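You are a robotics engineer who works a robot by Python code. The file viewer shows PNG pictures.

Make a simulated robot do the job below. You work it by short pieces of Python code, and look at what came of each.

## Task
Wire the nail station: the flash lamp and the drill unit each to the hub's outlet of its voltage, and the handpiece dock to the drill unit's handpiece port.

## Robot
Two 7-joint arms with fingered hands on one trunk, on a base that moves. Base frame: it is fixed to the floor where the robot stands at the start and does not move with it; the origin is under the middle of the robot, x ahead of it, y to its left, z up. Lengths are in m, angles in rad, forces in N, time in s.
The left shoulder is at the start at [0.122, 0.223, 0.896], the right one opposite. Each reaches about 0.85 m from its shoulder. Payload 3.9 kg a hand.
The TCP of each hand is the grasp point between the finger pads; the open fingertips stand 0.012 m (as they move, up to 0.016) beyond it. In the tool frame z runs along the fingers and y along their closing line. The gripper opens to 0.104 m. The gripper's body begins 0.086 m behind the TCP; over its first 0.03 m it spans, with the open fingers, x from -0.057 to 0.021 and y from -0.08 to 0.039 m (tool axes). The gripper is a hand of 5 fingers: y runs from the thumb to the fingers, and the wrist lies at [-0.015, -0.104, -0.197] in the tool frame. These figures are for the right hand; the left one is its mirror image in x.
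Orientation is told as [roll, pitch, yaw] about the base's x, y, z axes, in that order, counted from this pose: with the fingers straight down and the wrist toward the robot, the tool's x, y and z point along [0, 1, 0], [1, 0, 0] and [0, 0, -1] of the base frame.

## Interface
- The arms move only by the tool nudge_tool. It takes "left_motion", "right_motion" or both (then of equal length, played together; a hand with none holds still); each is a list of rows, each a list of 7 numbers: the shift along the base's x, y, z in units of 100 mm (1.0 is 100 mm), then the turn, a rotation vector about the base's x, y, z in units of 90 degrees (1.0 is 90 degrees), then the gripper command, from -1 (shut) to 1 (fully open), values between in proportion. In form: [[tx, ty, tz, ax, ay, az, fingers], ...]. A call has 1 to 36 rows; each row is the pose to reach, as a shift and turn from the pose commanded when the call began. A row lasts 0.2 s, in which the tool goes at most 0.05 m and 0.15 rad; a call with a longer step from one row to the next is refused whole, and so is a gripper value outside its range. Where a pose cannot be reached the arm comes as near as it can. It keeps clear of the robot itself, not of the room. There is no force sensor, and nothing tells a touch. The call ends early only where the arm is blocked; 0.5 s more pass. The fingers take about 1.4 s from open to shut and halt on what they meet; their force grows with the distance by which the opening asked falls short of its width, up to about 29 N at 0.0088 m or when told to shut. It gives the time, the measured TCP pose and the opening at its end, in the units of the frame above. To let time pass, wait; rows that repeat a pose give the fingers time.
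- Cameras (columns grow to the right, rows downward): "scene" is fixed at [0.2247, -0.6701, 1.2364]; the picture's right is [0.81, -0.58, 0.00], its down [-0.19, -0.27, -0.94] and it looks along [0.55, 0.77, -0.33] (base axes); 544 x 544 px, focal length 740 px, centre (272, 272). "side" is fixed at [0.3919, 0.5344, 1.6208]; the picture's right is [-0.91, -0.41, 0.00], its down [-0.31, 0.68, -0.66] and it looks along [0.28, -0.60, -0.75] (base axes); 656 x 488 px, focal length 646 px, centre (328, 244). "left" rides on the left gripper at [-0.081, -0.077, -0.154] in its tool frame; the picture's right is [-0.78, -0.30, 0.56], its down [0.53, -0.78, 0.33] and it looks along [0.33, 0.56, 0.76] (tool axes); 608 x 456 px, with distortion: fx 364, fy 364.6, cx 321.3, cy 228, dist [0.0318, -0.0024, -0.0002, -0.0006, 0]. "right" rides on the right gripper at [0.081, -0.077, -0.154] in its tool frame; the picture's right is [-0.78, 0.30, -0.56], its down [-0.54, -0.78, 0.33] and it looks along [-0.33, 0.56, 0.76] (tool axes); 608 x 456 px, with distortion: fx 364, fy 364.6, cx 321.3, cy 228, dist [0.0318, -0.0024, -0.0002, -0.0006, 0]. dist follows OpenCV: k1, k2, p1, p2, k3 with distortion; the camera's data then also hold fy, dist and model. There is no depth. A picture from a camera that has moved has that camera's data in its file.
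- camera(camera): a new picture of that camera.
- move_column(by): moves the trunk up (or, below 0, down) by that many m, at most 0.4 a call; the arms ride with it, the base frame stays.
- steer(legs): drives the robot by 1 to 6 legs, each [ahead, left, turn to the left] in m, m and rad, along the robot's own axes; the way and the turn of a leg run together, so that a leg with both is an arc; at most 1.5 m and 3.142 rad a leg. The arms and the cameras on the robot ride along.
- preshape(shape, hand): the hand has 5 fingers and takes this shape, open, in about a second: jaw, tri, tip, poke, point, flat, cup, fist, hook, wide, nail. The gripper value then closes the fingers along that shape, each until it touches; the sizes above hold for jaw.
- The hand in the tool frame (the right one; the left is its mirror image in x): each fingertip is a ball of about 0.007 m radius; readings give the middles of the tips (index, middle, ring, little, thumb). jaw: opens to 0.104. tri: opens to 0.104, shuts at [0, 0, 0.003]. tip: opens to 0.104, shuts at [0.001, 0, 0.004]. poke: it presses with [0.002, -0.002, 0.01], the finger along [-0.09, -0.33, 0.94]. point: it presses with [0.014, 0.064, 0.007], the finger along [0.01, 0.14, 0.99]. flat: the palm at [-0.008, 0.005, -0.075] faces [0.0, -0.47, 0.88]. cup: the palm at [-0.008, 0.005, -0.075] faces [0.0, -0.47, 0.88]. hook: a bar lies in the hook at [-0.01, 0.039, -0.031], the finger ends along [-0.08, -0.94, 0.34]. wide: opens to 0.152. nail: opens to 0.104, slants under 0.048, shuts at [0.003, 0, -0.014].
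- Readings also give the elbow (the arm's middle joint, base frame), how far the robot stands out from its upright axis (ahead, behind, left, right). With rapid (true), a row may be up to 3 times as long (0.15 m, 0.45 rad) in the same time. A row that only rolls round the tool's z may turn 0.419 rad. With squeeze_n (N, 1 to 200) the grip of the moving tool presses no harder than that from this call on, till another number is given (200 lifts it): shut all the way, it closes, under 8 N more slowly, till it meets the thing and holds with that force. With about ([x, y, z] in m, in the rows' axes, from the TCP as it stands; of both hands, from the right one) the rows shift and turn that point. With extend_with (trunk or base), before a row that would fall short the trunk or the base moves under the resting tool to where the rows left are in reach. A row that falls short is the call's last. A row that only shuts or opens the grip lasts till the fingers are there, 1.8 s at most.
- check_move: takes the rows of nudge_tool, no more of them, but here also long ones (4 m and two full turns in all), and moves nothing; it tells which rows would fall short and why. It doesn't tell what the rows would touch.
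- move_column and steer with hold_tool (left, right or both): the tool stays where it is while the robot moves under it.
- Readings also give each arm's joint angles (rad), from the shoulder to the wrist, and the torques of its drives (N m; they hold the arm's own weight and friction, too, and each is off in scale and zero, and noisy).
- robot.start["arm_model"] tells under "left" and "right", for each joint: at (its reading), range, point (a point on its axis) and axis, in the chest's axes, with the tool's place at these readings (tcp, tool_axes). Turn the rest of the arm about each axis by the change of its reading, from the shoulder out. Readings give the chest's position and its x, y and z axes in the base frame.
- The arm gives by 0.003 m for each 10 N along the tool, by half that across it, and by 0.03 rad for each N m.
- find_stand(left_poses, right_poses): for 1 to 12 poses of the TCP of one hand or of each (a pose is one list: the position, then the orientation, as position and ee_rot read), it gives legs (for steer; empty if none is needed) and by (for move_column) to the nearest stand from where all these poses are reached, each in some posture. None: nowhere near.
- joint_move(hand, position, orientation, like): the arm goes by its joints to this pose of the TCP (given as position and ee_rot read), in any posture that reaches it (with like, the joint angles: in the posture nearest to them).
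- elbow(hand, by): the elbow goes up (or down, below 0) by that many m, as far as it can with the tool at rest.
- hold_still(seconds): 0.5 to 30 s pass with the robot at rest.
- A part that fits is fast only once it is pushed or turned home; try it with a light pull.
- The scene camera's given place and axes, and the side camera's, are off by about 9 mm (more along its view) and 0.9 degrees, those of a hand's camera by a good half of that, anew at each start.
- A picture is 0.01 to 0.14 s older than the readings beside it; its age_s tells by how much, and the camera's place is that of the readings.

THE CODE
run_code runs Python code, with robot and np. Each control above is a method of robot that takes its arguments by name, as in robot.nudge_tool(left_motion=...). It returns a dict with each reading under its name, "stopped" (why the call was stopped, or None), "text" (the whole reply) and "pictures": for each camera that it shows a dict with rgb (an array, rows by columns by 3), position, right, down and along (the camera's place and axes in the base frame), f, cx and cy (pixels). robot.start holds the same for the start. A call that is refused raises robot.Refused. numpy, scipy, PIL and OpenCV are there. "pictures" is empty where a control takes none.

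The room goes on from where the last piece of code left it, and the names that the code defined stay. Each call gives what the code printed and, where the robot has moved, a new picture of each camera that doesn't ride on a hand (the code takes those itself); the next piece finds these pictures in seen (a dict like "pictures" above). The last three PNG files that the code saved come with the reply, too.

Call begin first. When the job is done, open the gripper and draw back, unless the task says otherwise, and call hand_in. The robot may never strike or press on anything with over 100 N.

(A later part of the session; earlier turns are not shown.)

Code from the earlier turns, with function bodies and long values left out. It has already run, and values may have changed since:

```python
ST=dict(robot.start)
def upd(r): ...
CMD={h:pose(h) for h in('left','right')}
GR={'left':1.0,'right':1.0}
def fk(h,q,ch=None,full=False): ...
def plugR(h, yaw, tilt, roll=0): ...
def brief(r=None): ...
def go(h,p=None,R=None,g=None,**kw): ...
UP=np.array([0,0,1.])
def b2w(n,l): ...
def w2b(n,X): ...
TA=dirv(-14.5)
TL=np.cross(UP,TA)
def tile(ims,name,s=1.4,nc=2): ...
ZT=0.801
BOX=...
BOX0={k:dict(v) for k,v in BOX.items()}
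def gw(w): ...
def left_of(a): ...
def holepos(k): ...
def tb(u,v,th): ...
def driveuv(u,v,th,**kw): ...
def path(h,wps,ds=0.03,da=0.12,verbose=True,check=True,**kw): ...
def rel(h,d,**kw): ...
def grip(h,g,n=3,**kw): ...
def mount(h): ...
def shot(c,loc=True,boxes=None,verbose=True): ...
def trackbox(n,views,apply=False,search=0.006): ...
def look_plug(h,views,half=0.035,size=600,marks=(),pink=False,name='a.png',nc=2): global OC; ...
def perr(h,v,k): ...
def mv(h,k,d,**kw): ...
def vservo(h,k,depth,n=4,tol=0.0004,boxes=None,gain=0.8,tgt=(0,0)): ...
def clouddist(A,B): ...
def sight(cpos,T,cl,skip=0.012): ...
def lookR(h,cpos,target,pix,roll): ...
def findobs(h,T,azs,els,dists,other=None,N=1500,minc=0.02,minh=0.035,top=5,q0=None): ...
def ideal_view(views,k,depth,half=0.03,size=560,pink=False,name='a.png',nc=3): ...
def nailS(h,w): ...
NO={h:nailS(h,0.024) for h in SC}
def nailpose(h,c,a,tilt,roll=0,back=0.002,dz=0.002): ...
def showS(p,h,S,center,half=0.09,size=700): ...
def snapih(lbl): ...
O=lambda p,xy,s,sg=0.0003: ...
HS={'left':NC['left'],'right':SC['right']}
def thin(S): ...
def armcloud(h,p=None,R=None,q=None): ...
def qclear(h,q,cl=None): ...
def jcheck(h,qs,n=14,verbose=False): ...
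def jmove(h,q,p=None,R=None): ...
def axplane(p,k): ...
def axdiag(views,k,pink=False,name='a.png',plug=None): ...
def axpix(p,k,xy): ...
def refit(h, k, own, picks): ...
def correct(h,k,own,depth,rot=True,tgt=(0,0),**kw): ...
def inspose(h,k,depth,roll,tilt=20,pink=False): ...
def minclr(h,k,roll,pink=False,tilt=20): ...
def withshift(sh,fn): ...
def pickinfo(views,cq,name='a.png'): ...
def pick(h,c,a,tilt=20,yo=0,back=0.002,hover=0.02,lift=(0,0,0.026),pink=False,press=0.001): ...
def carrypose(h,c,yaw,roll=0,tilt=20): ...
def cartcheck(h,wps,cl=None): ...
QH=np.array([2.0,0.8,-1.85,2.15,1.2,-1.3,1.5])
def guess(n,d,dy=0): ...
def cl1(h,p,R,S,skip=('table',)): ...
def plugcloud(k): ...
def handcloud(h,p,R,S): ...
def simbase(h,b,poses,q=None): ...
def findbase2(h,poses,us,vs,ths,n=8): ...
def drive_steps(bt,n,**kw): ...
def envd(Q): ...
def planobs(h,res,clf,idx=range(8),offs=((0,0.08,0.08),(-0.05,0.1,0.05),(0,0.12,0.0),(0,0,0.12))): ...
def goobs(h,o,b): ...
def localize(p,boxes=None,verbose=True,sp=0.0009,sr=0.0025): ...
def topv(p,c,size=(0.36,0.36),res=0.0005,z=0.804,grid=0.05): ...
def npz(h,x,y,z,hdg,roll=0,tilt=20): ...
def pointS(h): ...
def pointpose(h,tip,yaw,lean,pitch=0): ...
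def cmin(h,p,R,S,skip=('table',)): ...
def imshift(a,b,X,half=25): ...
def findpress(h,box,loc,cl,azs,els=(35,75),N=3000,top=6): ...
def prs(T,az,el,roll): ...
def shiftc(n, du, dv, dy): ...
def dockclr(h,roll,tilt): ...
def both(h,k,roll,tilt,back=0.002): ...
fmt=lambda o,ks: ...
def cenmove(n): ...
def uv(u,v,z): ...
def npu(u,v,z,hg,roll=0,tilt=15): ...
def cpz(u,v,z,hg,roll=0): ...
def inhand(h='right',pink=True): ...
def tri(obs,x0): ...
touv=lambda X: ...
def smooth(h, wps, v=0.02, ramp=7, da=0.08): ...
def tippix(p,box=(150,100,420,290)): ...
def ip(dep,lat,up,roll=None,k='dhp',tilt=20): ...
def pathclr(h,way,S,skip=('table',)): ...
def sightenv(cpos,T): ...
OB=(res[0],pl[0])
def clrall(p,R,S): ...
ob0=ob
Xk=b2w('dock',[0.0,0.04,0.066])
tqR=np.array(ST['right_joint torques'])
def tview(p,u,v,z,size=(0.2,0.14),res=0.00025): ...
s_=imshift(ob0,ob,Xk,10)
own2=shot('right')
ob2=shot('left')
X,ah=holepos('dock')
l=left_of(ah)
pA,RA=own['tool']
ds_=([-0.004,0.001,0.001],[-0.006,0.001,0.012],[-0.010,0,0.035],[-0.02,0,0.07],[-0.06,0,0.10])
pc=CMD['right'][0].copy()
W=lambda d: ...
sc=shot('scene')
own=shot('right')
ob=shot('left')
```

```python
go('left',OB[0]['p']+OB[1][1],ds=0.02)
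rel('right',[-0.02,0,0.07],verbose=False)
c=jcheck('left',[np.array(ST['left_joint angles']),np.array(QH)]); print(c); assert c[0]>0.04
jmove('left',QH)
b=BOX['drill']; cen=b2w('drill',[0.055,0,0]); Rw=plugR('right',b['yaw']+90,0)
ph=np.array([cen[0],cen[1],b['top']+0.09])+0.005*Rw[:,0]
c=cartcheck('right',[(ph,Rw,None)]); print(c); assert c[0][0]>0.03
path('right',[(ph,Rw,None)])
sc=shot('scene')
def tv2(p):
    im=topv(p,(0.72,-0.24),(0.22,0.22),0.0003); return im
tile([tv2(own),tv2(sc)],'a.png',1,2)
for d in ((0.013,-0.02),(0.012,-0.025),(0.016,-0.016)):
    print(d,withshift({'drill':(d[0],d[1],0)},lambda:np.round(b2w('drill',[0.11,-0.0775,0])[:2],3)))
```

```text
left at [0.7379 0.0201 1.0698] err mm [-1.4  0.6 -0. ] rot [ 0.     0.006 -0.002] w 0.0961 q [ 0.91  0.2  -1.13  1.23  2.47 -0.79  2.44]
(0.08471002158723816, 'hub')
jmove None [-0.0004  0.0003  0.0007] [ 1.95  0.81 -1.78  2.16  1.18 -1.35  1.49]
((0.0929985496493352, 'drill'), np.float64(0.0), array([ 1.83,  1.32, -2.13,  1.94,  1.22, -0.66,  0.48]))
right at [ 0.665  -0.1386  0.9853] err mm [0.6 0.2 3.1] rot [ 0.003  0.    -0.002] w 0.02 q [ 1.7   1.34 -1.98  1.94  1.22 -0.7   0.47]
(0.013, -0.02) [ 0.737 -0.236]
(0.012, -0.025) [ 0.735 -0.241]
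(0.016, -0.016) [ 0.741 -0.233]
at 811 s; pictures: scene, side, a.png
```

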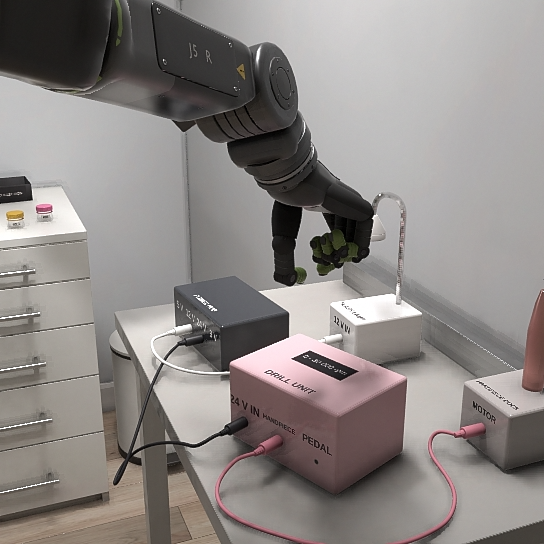

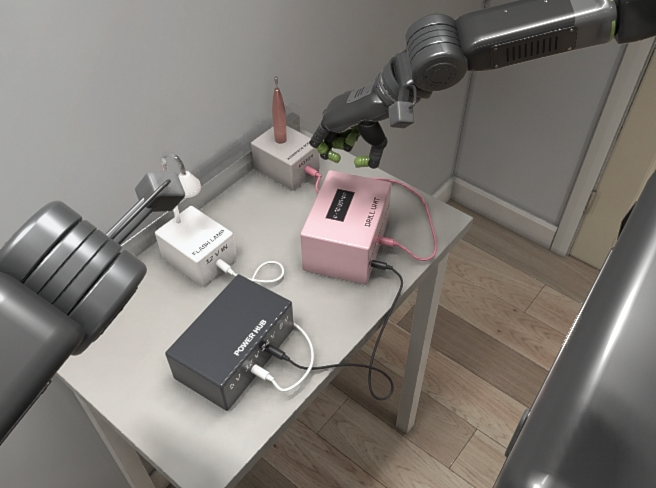

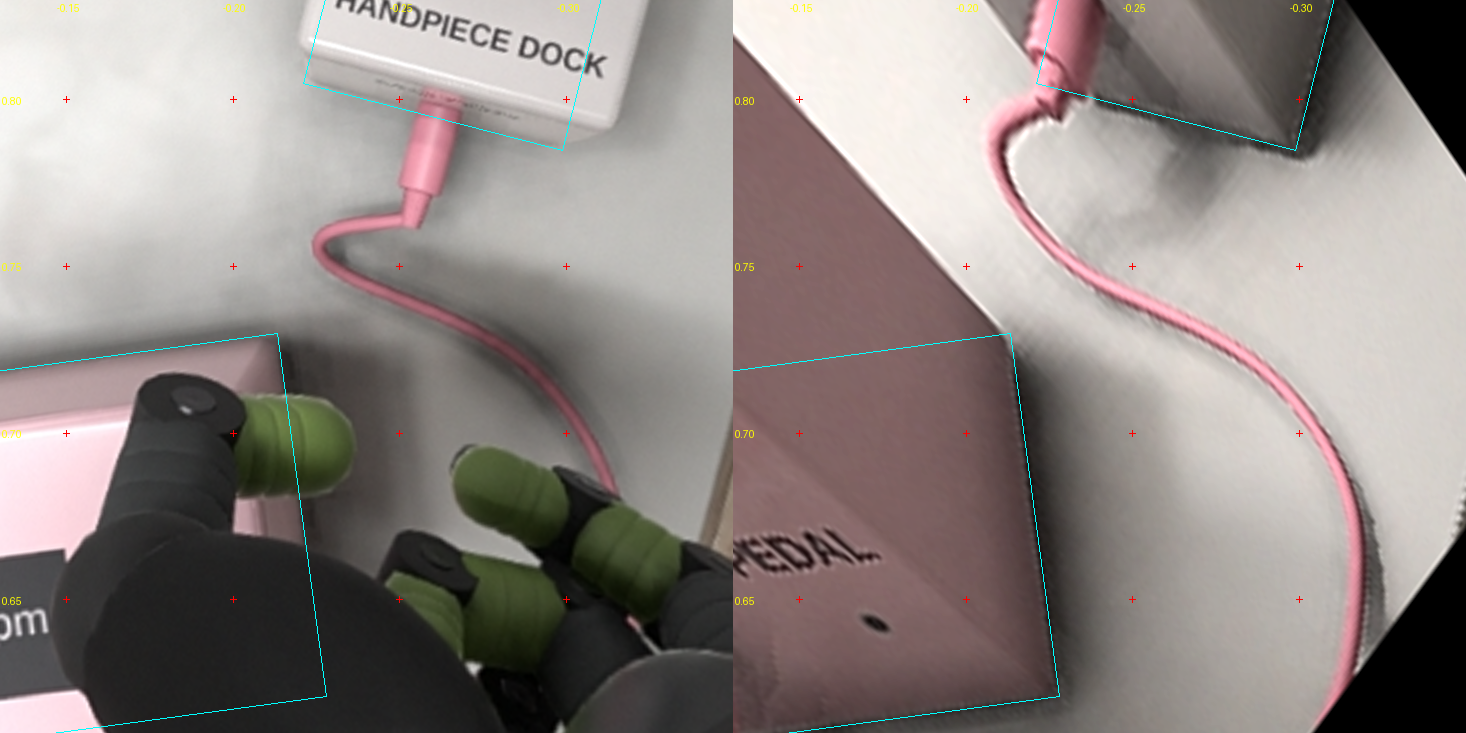

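```python
upd(robot.preshape(shape='wide',hand='right')); GR['right']=1
grip('right',2*0.144/0.152-1,n=2)
v=shot('right'); t,R=v['tool']
print(np.round(w2b('drill',t+np.array(ST['right_fingertips'])@R.T),4))
print(BOX['drill'], BOX0['drill'])
s=shot('scene'); sd=shot('side')
from PIL import Image
Image.fromarray(v['rgb']).save('r.png')
brief()
```

```text
right at [ 0.665  -0.1387  0.9853] err mm [0.6 0.1 3.1] rot [ 0.008  0.002 -0.002] w 0.1447 q [ 1.7   1.34 -1.98  1.94  1.22 -0.7   0.47]
right loc [-1.2 -0.5 -0.3 -0.9  2.6 -0.2] {'dSL': 0.19, 'dSR': 0.26, 'dD': 0.13, 'dU': 0.13, 'l12': 0.08, 'lIN': 0.1, 'lF': 0.12, 'lL': 0.15, 'kH': 3.09}
[[ 0.1334  0.012   0.1934]
 [ 0.1345 -0.0042  0.1926]
 [ 0.1347 -0.0218  0.1962]
 [ 0.1283 -0.0384  0.2159]
 [-0.0221  0.0064  0.1934]]
{'c': [np.float64(0.6105761365684019), np.float64(-0.15108149887382855)], 'yaw': np.float64(7.624583399265606), 'w': 0.155, 'd': 0.11, 'top': 0.8922} {'c': [0.6408, -0.1846], 'yaw': 7.2, 'w': 0.155, 'd': 0.11, 'top': 0.8922}
t 812.7 stopped None
  left [0.734  0.3414 1.1245] [-0.046  0.008 -0.101] w 0.0961 q [ 1.946  0.808 -1.778  2.159  1.187 -1.351  1.494]
  right [ 0.665  -0.1387  0.9853] [0.008 0.001 0.131] w 0.1447 q [ 1.703  1.34  -1.977  1.941  1.215 -0.695  0.469]
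at 813 s; pictures: scene, side, r.png
```

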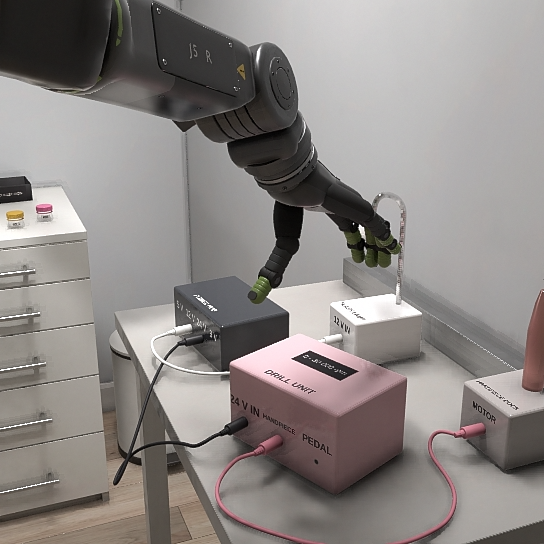

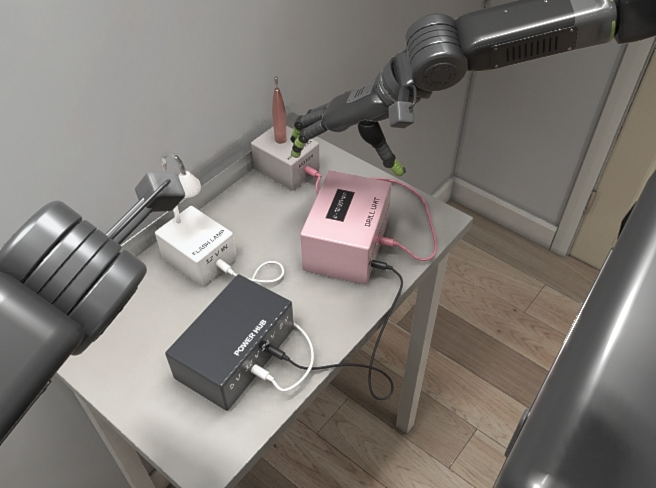

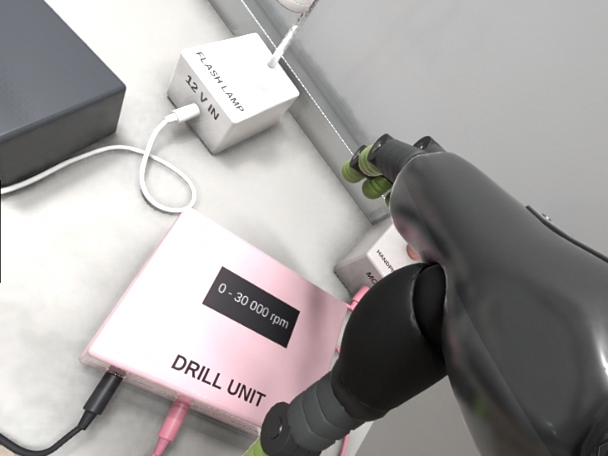

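```python
print(BOX['dock'],ZT)
b=BOX['dock']
for dx in (0,b['d']):
    for dy in (-b['w']/2,b['w']/2):
        p=b2w('dock',np.array([dx,dy,b['top']-ZT]))
        print(np.round(p,3),np.round(w2b('drill',p),3))
print('hole',np.round(holepos('dock'),3) if True else '')
import inspect
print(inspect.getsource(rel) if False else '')
```

```text
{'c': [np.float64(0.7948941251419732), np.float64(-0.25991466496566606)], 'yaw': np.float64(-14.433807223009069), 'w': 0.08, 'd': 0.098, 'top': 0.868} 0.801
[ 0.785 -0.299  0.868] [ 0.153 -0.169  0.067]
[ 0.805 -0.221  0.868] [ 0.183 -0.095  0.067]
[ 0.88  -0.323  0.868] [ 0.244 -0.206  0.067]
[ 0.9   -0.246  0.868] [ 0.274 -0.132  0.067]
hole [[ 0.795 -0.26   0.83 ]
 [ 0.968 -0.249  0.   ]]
at 813 s; pictures: none, as the robot has not moved
```

```python
rel('right',np.array([0,0,-0.106]),ds=0.012)
t=np.array(ST['right_position']) if 'right_position' in ST else None
v=shot('right'); t,R=v['tool']
print(np.round(w2b('drill',t+np.array(ST['right_fingertips'])@R.T),4))
Image.fromarray(v['rgb']).save('r.png')
```

```text
right at [ 0.6649 -0.1372  0.8779] err mm [0.5 1.6 1.7] rot [ 0.008  0.002 -0.002] w 0.144 q [ 1.42  1.23 -2.    1.8   0.92 -0.46  0.69]
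right loc [-0.4  0.5 -0.4  1.   0.2  2.1] {'dSL': 0.05, 'dD': 0.03, 'lIN': 0.03}
[[ 0.1332  0.0121  0.0866]
 [ 0.1343 -0.0041  0.0857]
 [ 0.1345 -0.0218  0.0893]
 [ 0.1286 -0.0382  0.1091]
 [-0.0249  0.0071  0.087 ]]
at 815 s; pictures: scene, side, r.png
```

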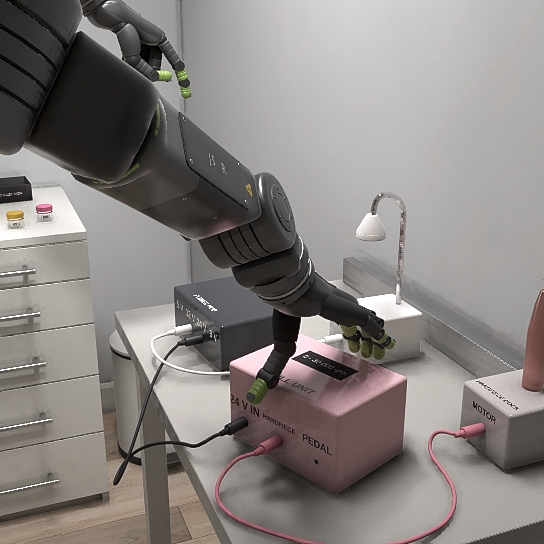

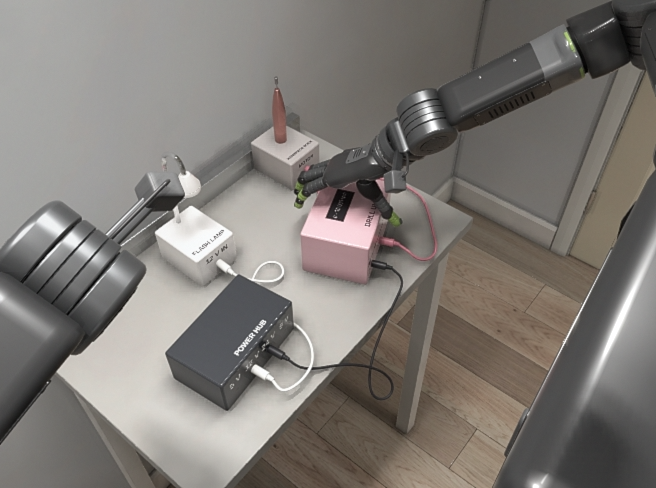

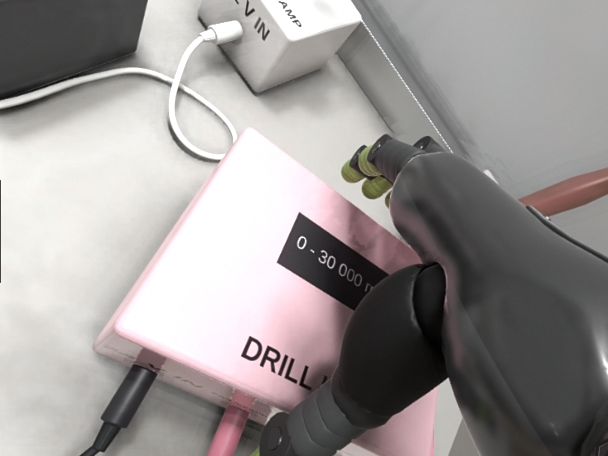

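```python
grip('right',2*0.12/0.152-1,n=1,squeeze_n=25)
grip('right',-1,n=2)
v=shot('right'); t,R=v['tool']
print(np.round(w2b('drill',t+np.array(ST['right_fingertips'])@R.T),4))
Image.fromarray(v['rgb']).save('r.png')
print(trackbox('drill',[shot('scene')],apply=False,search=0.008))
```

```text
right at [ 0.6649 -0.137   0.8784] err mm [0.5 1.8 2.2] rot [ 0.008  0.002 -0.002] w 0.1212 q [ 1.42  1.23 -2.    1.8   0.92 -0.46  0.69]
right at [ 0.6632 -0.1382  0.8786] err mm [-1.2  0.6  2.4] rot [0.003 0.002 0.004] w 0.1023 q [ 1.43  1.23 -2.    1.8   0.93 -0.46  0.68]
right loc [ 0.1  0.1 -0.8  1.6  0.7  1.9] {'dSL': 0.03, 'lIN': 0.04}
[[ 0.1163  0.0125  0.0787]
 [ 0.1169 -0.0045  0.0765]
 [ 0.1167 -0.0212  0.0784]
 [ 0.111  -0.0374  0.0977]
 [-0.0044  0.0061  0.077 ]]
drill moved by mm,mm,deg [-0.02 -0.    0.01] n [7] rms px 0.03 from start [-30.2  33.5] 0.4
[-0. -0.  0.]
at 818 s; pictures: scene, side, r.png
```

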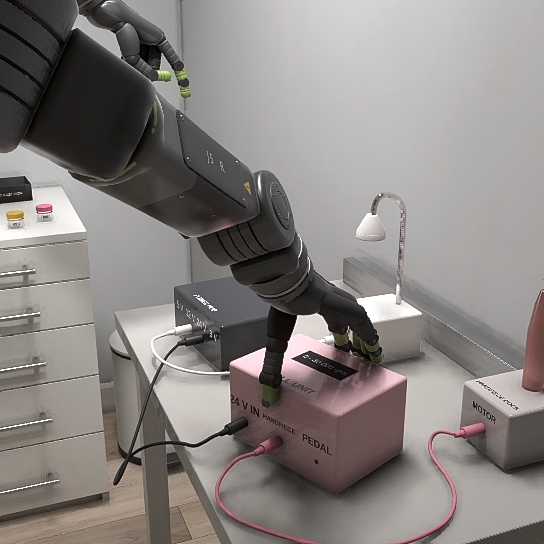

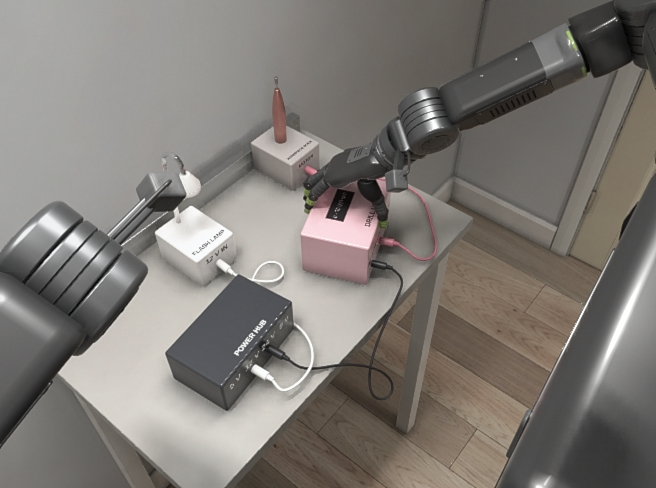

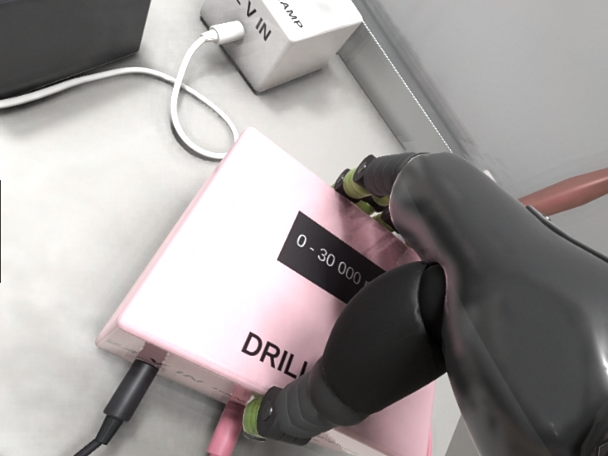

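```python
dD=0.012*np.array(TA)-0.021*np.array(TL)
if len(dD)==2: dD=np.r_[dD,0]
print(dD)
rel('right',np.array([0,0,0.003]),ds=0.002)
rel('right',dD,ds=0.002)
guess('drill',dD*0.75)
print(trackbox('drill',[shot('scene')],apply=True,search=0.008))
cenmove('drill')
```

```text
[ 0.0064 -0.0233  0.    ]
right at [ 0.6624 -0.1393  0.8778] err mm [-2.  -0.5 -1.4] rot [0.004 0.009 0.002] w 0.1017 q [ 1.44  1.24 -2.    1.81  0.94 -0.47  0.66]
right at [ 0.6705 -0.1555  0.8803] err mm [-0.3  6.7  1.1] rot [0.002 0.006 0.001] w 0.1026 q [ 1.46  1.23 -2.02  1.74  1.06 -0.43  0.54]
drill moved by mm,mm,deg [ 2.84  1.09 -0.27] n [7] rms px 0.07 from start [-22.6  17.1] 0.2
[ 0.0028  0.0011 -0.0003]
drill centre moved u,v mm -26.2 11.0 total 28.5 turn 0.2
at 821 s; pictures: scene, side
```

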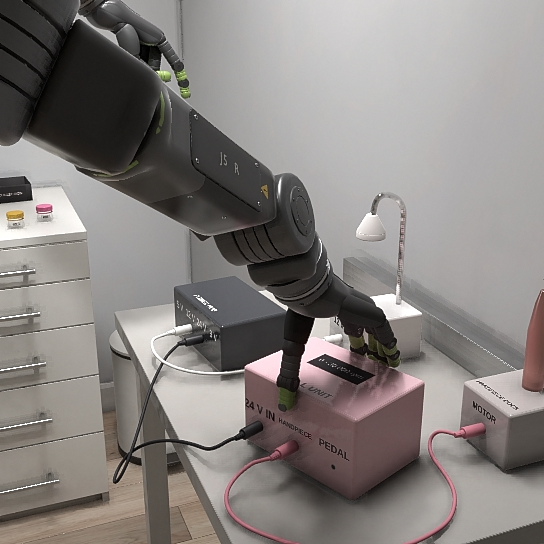

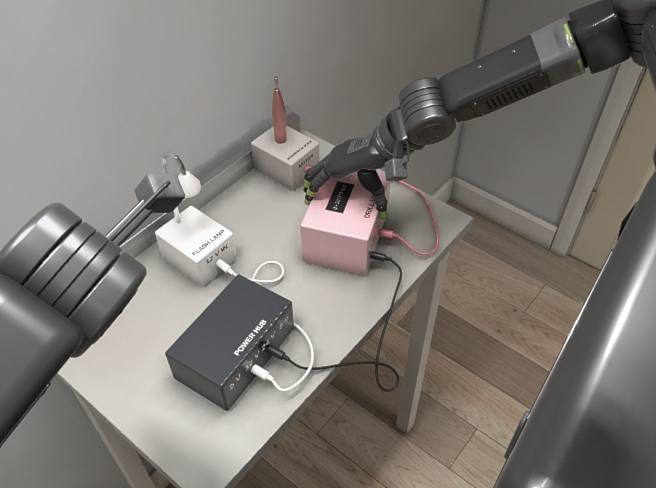

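```python
rel('right',np.array([0.0,0.005,-0.003]),ds=0.002)
grip('right',2*0.12/0.152-1,n=2)
grip('right',2*0.144/0.152-1,n=2)
v=shot('right'); t,R=v['tool']
print(np.round(w2b('drill',t+np.array(ST['right_fingertips'])@R.T),4))
rel('right',np.array([0,0,0.11]),ds=0.012)
print(trackbox('drill',[shot('scene')],apply=True,search=0.008))
for n in BOX: cenmove(n)
v=shot('right');Image.fromarray(v['rgb']).save('r.png')
```

```text
right at [ 0.6701 -0.1554  0.8804] err mm [-0.7  1.8  4.2] rot [ 0.002  0.002 -0.006] w 0.1027 q [ 1.45  1.23 -2.01  1.74  1.03 -0.44  0.57]
right at [ 0.6722 -0.1558  0.877 ] err mm [1.4 1.4 0.8] rot [ 0.002  0.    -0.   ] w 0.1225 q [ 1.44  1.23 -2.01  1.74  1.03 -0.43  0.57]
right at [ 0.6722 -0.1558  0.877 ] err mm [1.4 1.4 0.8] rot [-0.  0. -0.] w 0.1425 q [ 1.44  1.23 -2.01  1.74  1.03 -0.43  0.57]
right loc [-0.1  0.3 -1.3 -0.4  0.2  0.8] {'dSL': 0.05, 'dD': 0.04}
[[ 0.1311  0.0112  0.0871]
 [ 0.1324 -0.0061  0.0858]
 [ 0.1334 -0.0232  0.0922]
 [ 0.1274 -0.0395  0.1116]
 [-0.0267  0.0044  0.0876]]
right at [ 0.6708 -0.1552  0.9875] err mm [0.  2.  1.3] rot [-0.  0. -0.] w 0.1426 q [ 1.65  1.35 -1.9   1.89  1.28 -0.71  0.36]
drill moved by mm,mm,deg [ 0.03 -0.03  0.02] n [8] rms px 0.03 from start [-22.6  17.1] 0.2
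[ 0. -0.  0.]
hub centre moved u,v mm -17.3 11.2 total 20.6 turn 0.3
drill centre moved u,v mm -26.2 11.0 total 28.4 turn 0.2
lamp centre moved u,v mm 5.0 0.8 total 5.0 turn 0.1
dock centre moved u,v mm 6.6 -0.1 total 6.6 turn 0.2
right loc [ 0.4  0.5 -0.9  1.4 -0.7  0.9] {'dSL': 0.12, 'dSR': 0.05, 'dD': 0.05, 'dU': 0.08, 'l12': 0.1, 'lIN': 0.13, 'lF': 0.1, 'lL': 0.13, 'kH': 0.06}
at 827 s; pictures: scene, side, r.png
```

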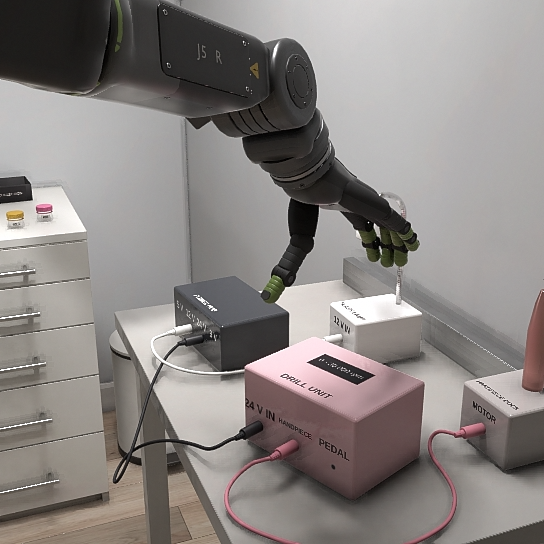

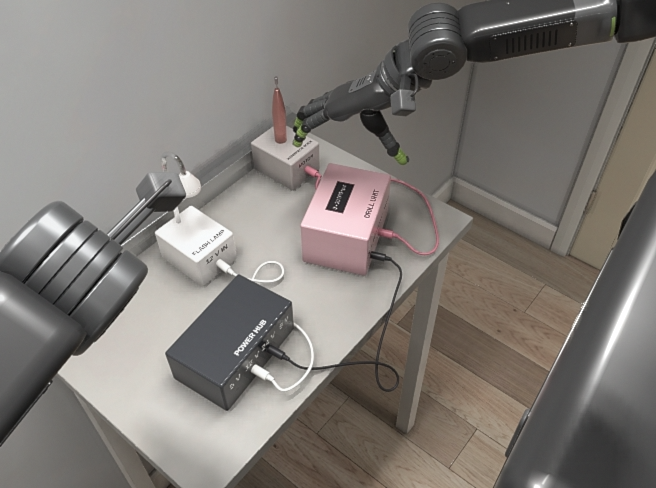

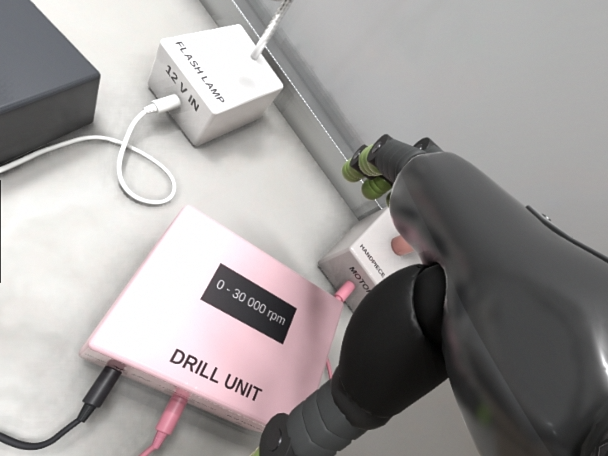

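```python
import inspect
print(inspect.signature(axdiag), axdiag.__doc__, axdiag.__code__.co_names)
sc=shot('scene'); sd=shot('side'); vr=shot('right'); vl=shot('left')
Image.fromarray(vl['rgb']).save('l.png')
for k in ['d24','lamp']:
    print('==',k); print(axdiag([sc,vr],k))
for k in ['dhp','dock']:
    print('==',k); print(axdiag([sc,vr],k,pink=True))
for k in ['hub12','hub24']:
    print('==',k); print(axdiag([sc,sd],k))
```

```text
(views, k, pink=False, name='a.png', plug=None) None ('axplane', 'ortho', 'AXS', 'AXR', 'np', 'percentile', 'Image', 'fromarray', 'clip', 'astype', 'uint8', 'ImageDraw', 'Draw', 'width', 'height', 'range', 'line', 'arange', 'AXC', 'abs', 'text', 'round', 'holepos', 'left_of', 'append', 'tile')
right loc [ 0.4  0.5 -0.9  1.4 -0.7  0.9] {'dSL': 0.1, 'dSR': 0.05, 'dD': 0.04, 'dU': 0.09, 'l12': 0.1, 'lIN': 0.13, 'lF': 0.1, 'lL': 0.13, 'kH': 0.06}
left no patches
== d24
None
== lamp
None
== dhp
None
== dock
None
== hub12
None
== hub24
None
at 827 s; pictures: l.png, a.png
```

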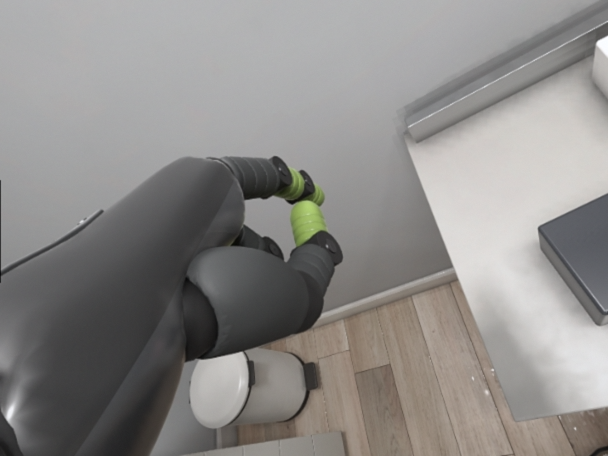

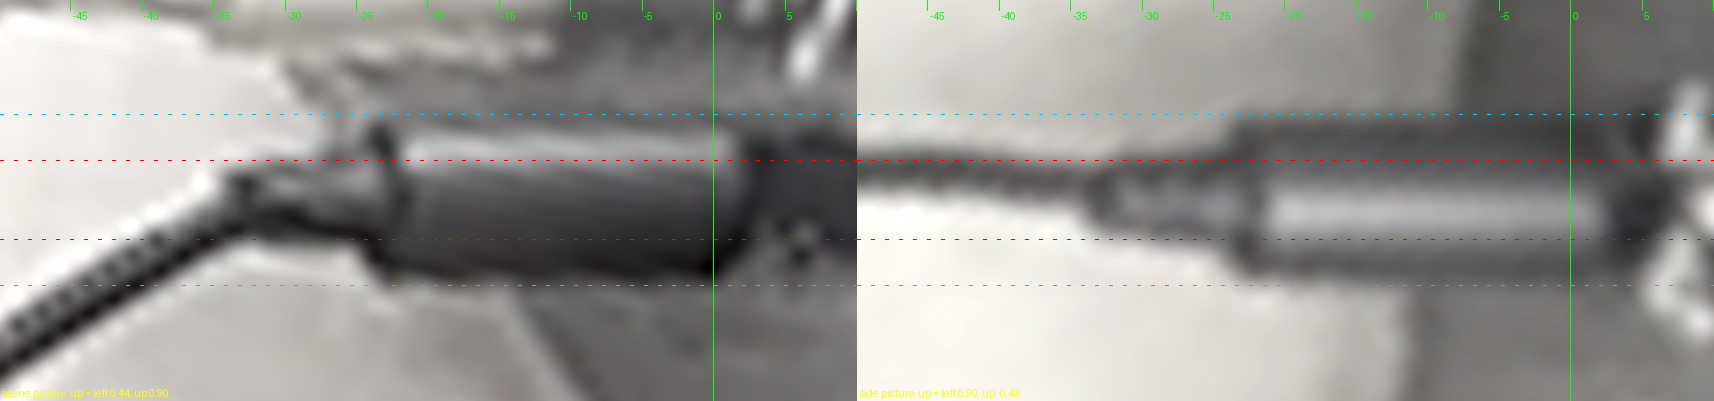

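```python
ims=[]
for k,vs,pk in [('d24',[sc,vr],False),('dhp',[sc,vr],True),('dock',[sc,sd],True),('lamp',[vr,sd],False),('hub12',[sc,sd],False),('hub24',[sc,sd],False)]:
    axdiag(vs,k,pink=pk,name='tmp.png')
    im=Image.open('tmp.png').convert('RGB').copy()
    from PIL import ImageDraw
    ImageDraw.Draw(im).text((10,30),k,fill=(255,0,0))
    ims.append(im)
W=ims[0].width;H=ims[0].height
for j,nm in enumerate(['f1.png','f2.png']):
    sh=Image.new('RGB',(W,3*H))
    for i in range(3): sh.paste(ims[3*j+i],(0,i*H))
    sh.resize((int(W*0.8),int(3*H*0.8))).save(nm)
```

```text
at 827 s; pictures: tmp.png, f1.png, f2.png
```

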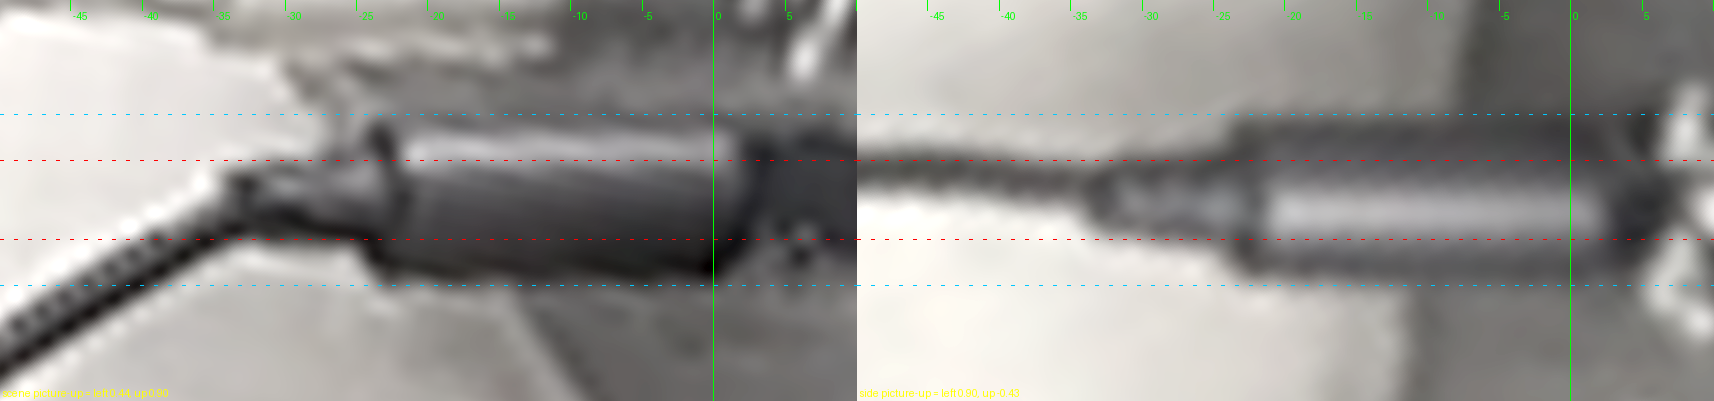

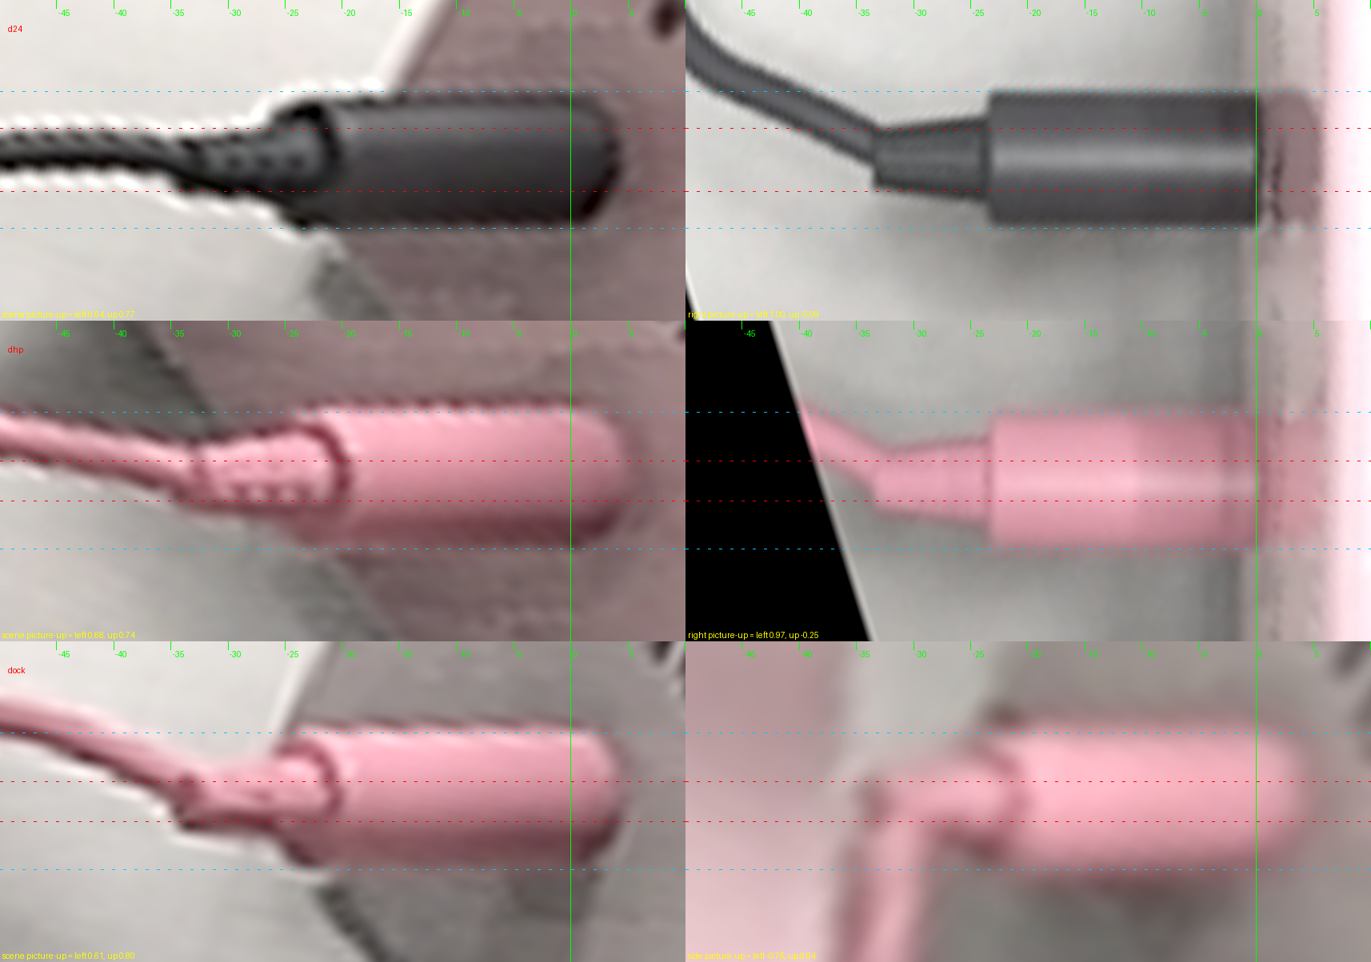

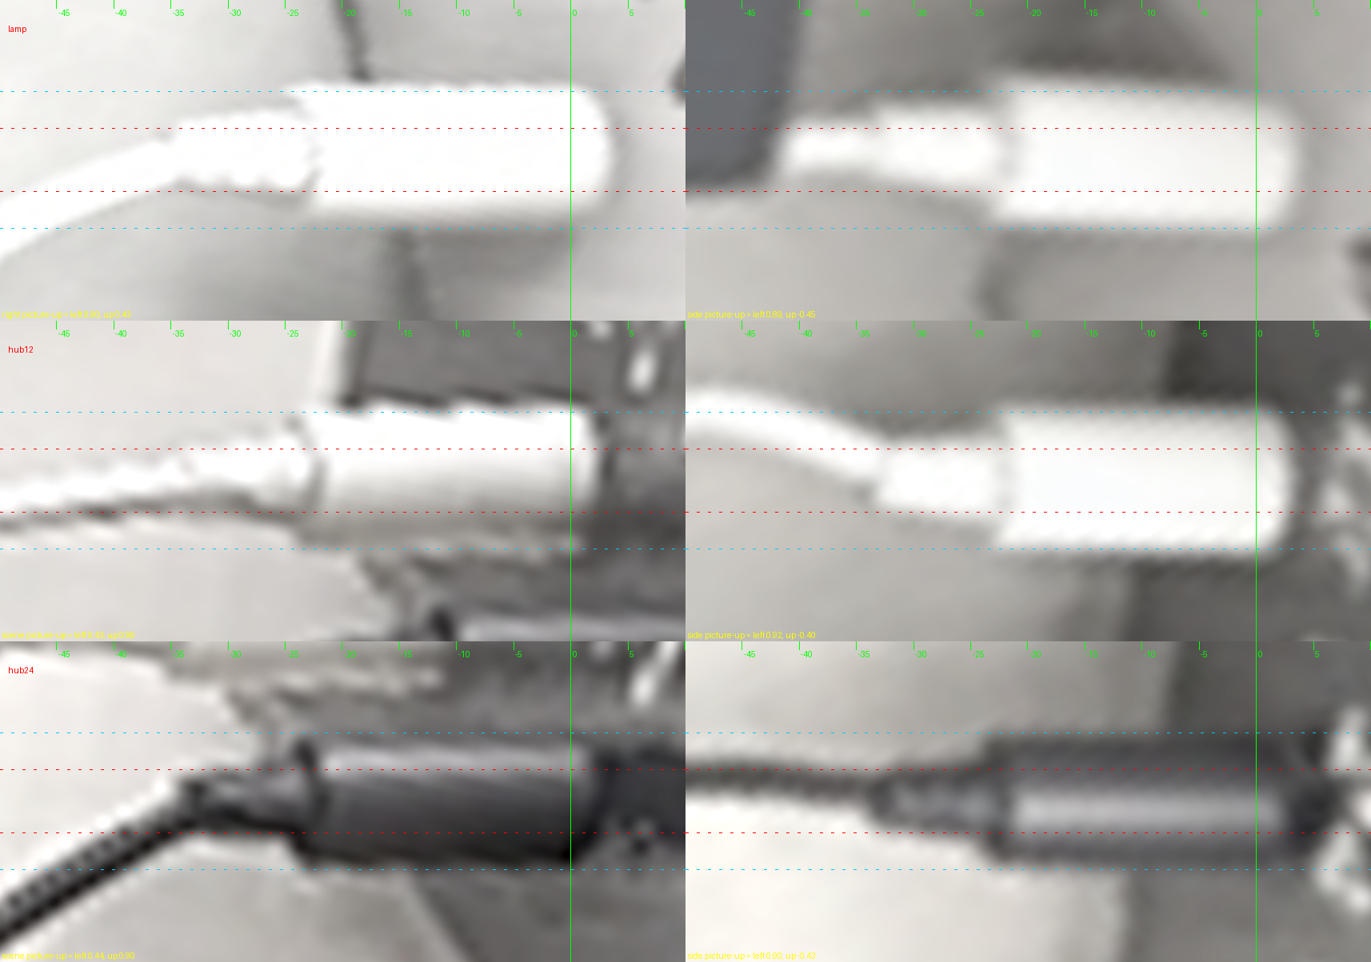

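```python
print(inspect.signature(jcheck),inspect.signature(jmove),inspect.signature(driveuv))
rel('right',np.array([-0.02,0,0.07]),ds=0.02)
upd(robot.preshape(shape='jaw',hand='right')); GR['right']=1
print(jcheck('right',QH))
```

```text
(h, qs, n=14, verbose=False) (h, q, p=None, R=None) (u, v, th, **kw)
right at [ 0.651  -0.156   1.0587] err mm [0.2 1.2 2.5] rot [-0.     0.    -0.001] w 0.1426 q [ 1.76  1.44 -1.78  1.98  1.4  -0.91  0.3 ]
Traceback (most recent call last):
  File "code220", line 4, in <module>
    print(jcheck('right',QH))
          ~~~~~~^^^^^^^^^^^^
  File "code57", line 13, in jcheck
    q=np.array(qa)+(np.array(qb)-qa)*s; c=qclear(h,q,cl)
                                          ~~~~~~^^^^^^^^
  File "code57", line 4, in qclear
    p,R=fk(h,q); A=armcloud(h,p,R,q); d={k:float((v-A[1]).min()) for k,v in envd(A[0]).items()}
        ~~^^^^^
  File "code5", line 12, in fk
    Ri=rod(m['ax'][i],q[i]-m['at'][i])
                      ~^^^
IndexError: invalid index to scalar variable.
at 829 s; pictures: scene, side
```

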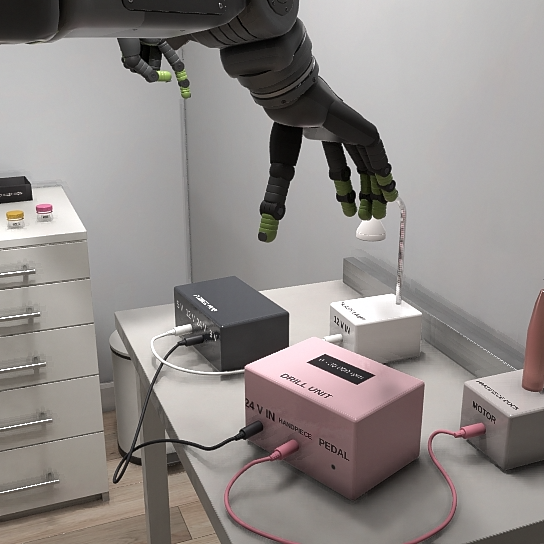

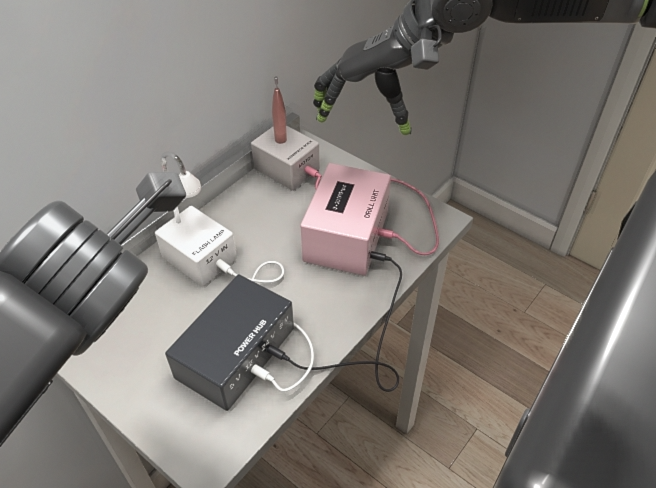

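```python
print([k for k in ST.keys()])
kq=[k for k in ST if 'right' in k and 'joint' in k]; print(kq)
qn=np.array(ST[[k for k in kq if 'torque' not in k][0]]); print(qn,QH)
print(jcheck('right',[qn,np.array(QH)]))
print(fk('right',np.array(QH))[0])
```

```text
['stopped', 'text', 't', 'left_position', 'left_ee_rot', 'left_grip_width', 'left_shape', 'left_fingertips', 'left_joint angles', 'left_joint torques', 'left_elbow', 'right_position', 'right_ee_rot', 'right_grip_width', 'right_shape', 'right_fingertips', 'right_joint angles', 'right_joint torques', 'right_elbow', 'trunk travel left (down, up)', 'robot x, y, heading', 'stands out', 'chest position', 'chest axes', 'pictures', 'arm_model', "right joints allow a turn about the tool's z of", "left joints allow a turn about the tool's z of", 'left hand out of reach, approached as far as the arm can']
['right_joint angles', 'right_joint torques', "right joints allow a turn about the tool's z of"]
[ 1.756  1.438 -1.782  1.979  1.403 -0.911  0.298] [ 2.    0.8  -1.85  2.15  1.2  -1.3   1.5 ]
(0.06765272844968127, 'other')
[0.6867 0.0606 1.1243]
at 829 s; pictures: none, as the robot has not moved
```

```python
jmove('right',np.array(QH))
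upd(robot.preshape(shape='jaw',hand='left')); GR['left']=1
brief(); print(tb(), ST['stands out'])
driveuv(-0.5,0.50,5)
brief(); print(tb())
```

```text
jmove None [-0.0001  0.0008 -0.0003] [ 1.93  0.82 -1.77  2.16  1.18 -1.35  1.48]
t 832.6 stopped None
  left [0.7335 0.3422 1.1238] [-0.046  0.011 -0.105] w 0.0922 q [ 1.939  0.808 -1.784  2.162  1.178 -1.347  1.499]
  right [0.6871 0.0614 1.1238] [ 0.048  0.008 -0.226] w 0.0971 q [ 1.925  0.817 -1.766  2.159  1.176 -1.347  1.48 ]
Traceback (most recent call last):
  File "code222", line 3, in <module>
    brief(); print(tb(), ST['stands out'])
                   ~~^^
TypeError: tb() missing 3 required positional arguments: 'u', 'v', and 'th'
at 833 s; pictures: scene, side
```

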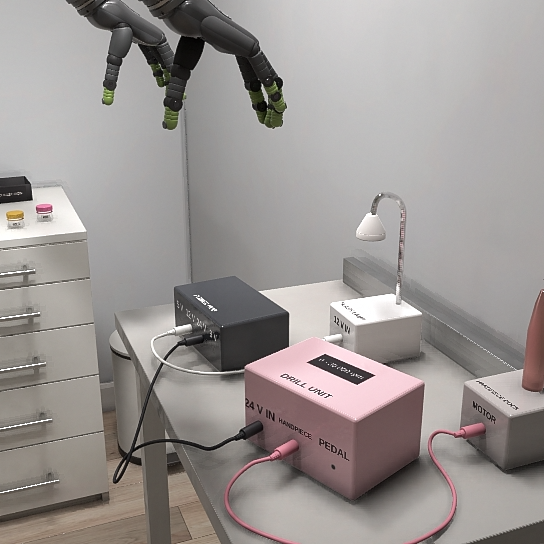

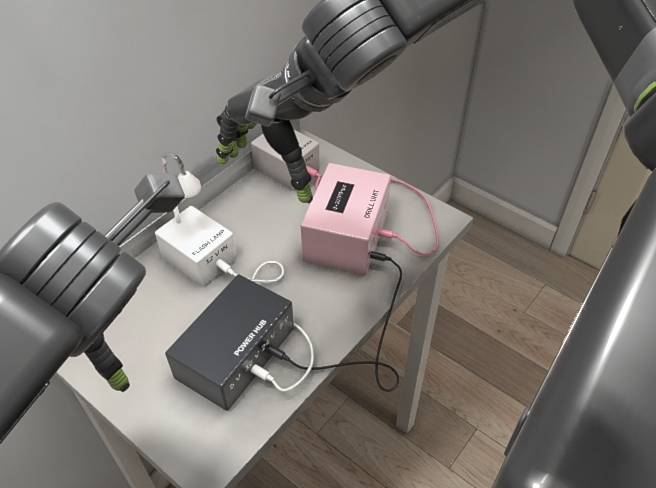

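```python
print(ST['robot x, y, heading'],ST['stands out'],tb(-0.5,0.5,5),tb(-0.46,0.5,5))
sc=seen['scene']
def floorpt(c,px,z=0):
    d=np.array(c['along'])+np.array(c['right'])*(px[0]-c['cx'])/c['f']+np.array(c['down'])*(px[1]-c['cy'])/c['f']
    p=np.array(c['position']); return p+d*(z-p[2])/d[2]
print('drawers',floorpt(sc,(108,503)),floorpt(sc,(0,520)))
sd=seen['side']
print('wall/door',floorpt(sd,(455,200)),floorpt(sd,(560,252)))
```

```text
[0.2792, 0.2749, -0.166] [0.514, 0.313, 0.515, 0.517] [ 0.1281  0.3193 -0.1658] [ 0.1668  0.3092 -0.1658]
drawers [0.8381 0.9278 0.    ] [0.5836 1.0252 0.    ]
wall/door [ 0.6628 -1.1539  0.    ] [ 0.2731 -1.0616  0.    ]
at 833 s; pictures: none, as the robot has not moved
```

```python
driveuv(-0.46,0.50,5)
upd(robot.hold_still(seconds=3))
brief()
sc=shot('scene'); sd=shot('side')
for n in BOX:
    trackbox(n,[sc],apply=True,search=0.004); cenmove(n)
ims=[]
for k,pk in [('d24',False),('dhp',True),('dock',True),('lamp',False),('hub12',False),('hub24',False)]:
    axdiag([sc,sd],k,pink=pk,name='tmp.png')
    im=Image.open('tmp.png').convert('RGB').copy()
    ImageDraw.Draw(im).text((10,30),k,fill=(255,0,0))
    ims.append(im)
sh=Image.new('RGB',(W,6*H))
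for i in range(6): sh.paste(ims[i],(0,i*H))
sh.resize((int(W*0.55),int(6*H*0.55))).save('f1.png')
Image.fromarray(sc['rgb'][260:544,100:544]).resize((1332,852),Image.LANCZOS).save('f2.png')
Image.fromarray(sd['rgb'][110:420,140:470]).resize((1155,1085),Image.LANCZOS).save('f3.png')
```

```text
base [0.1662, 0.3085, -0.167] stopped None stands [0.514, 0.313, 0.515, 0.517]
t 839.6 stopped None
  left [0.6226 0.3774 1.1236] [-0.045  0.008 -0.103] w 0.1039 q [ 1.939  0.808 -1.784  2.162  1.178 -1.347  1.501]
  right [0.5757 0.0959 1.1244] [ 0.048  0.008 -0.226] w 0.0971 q [ 1.925  0.817 -1.766  2.159  1.176 -1.347  1.48 ]
hub moved by mm,mm,deg [ 0.03 -0.09  0.09] n [4] rms px 0.02 from start [-14.   14.8] 0.4
hub centre moved u,v mm -17.3 11.1 total 20.6 turn 0.4
drill moved by mm,mm,deg [0.   0.02 0.01] n [8] rms px 0.04 from start [-22.6  17.1] 0.2
drill centre moved u,v mm -26.2 11.1 total 28.4 turn 0.2
lamp moved by mm,mm,deg [ 0.04  0.04 -0.03] n [3] rms px 0.03 from start [ 5.  -0.6] 0.1
lamp centre moved u,v mm 5.0 0.8 total 5.1 turn 0.1
dock moved by mm,mm,deg [-0.01 -0.01 -0.02] n [3] rms px 0.01 from start [ 6.3 -1.9] 0.1
dock centre moved u,v mm 6.6 -0.2 total 6.6 turn 0.1
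at 840 s; pictures: scene, side, f1.png, f2.png, f3.png
```

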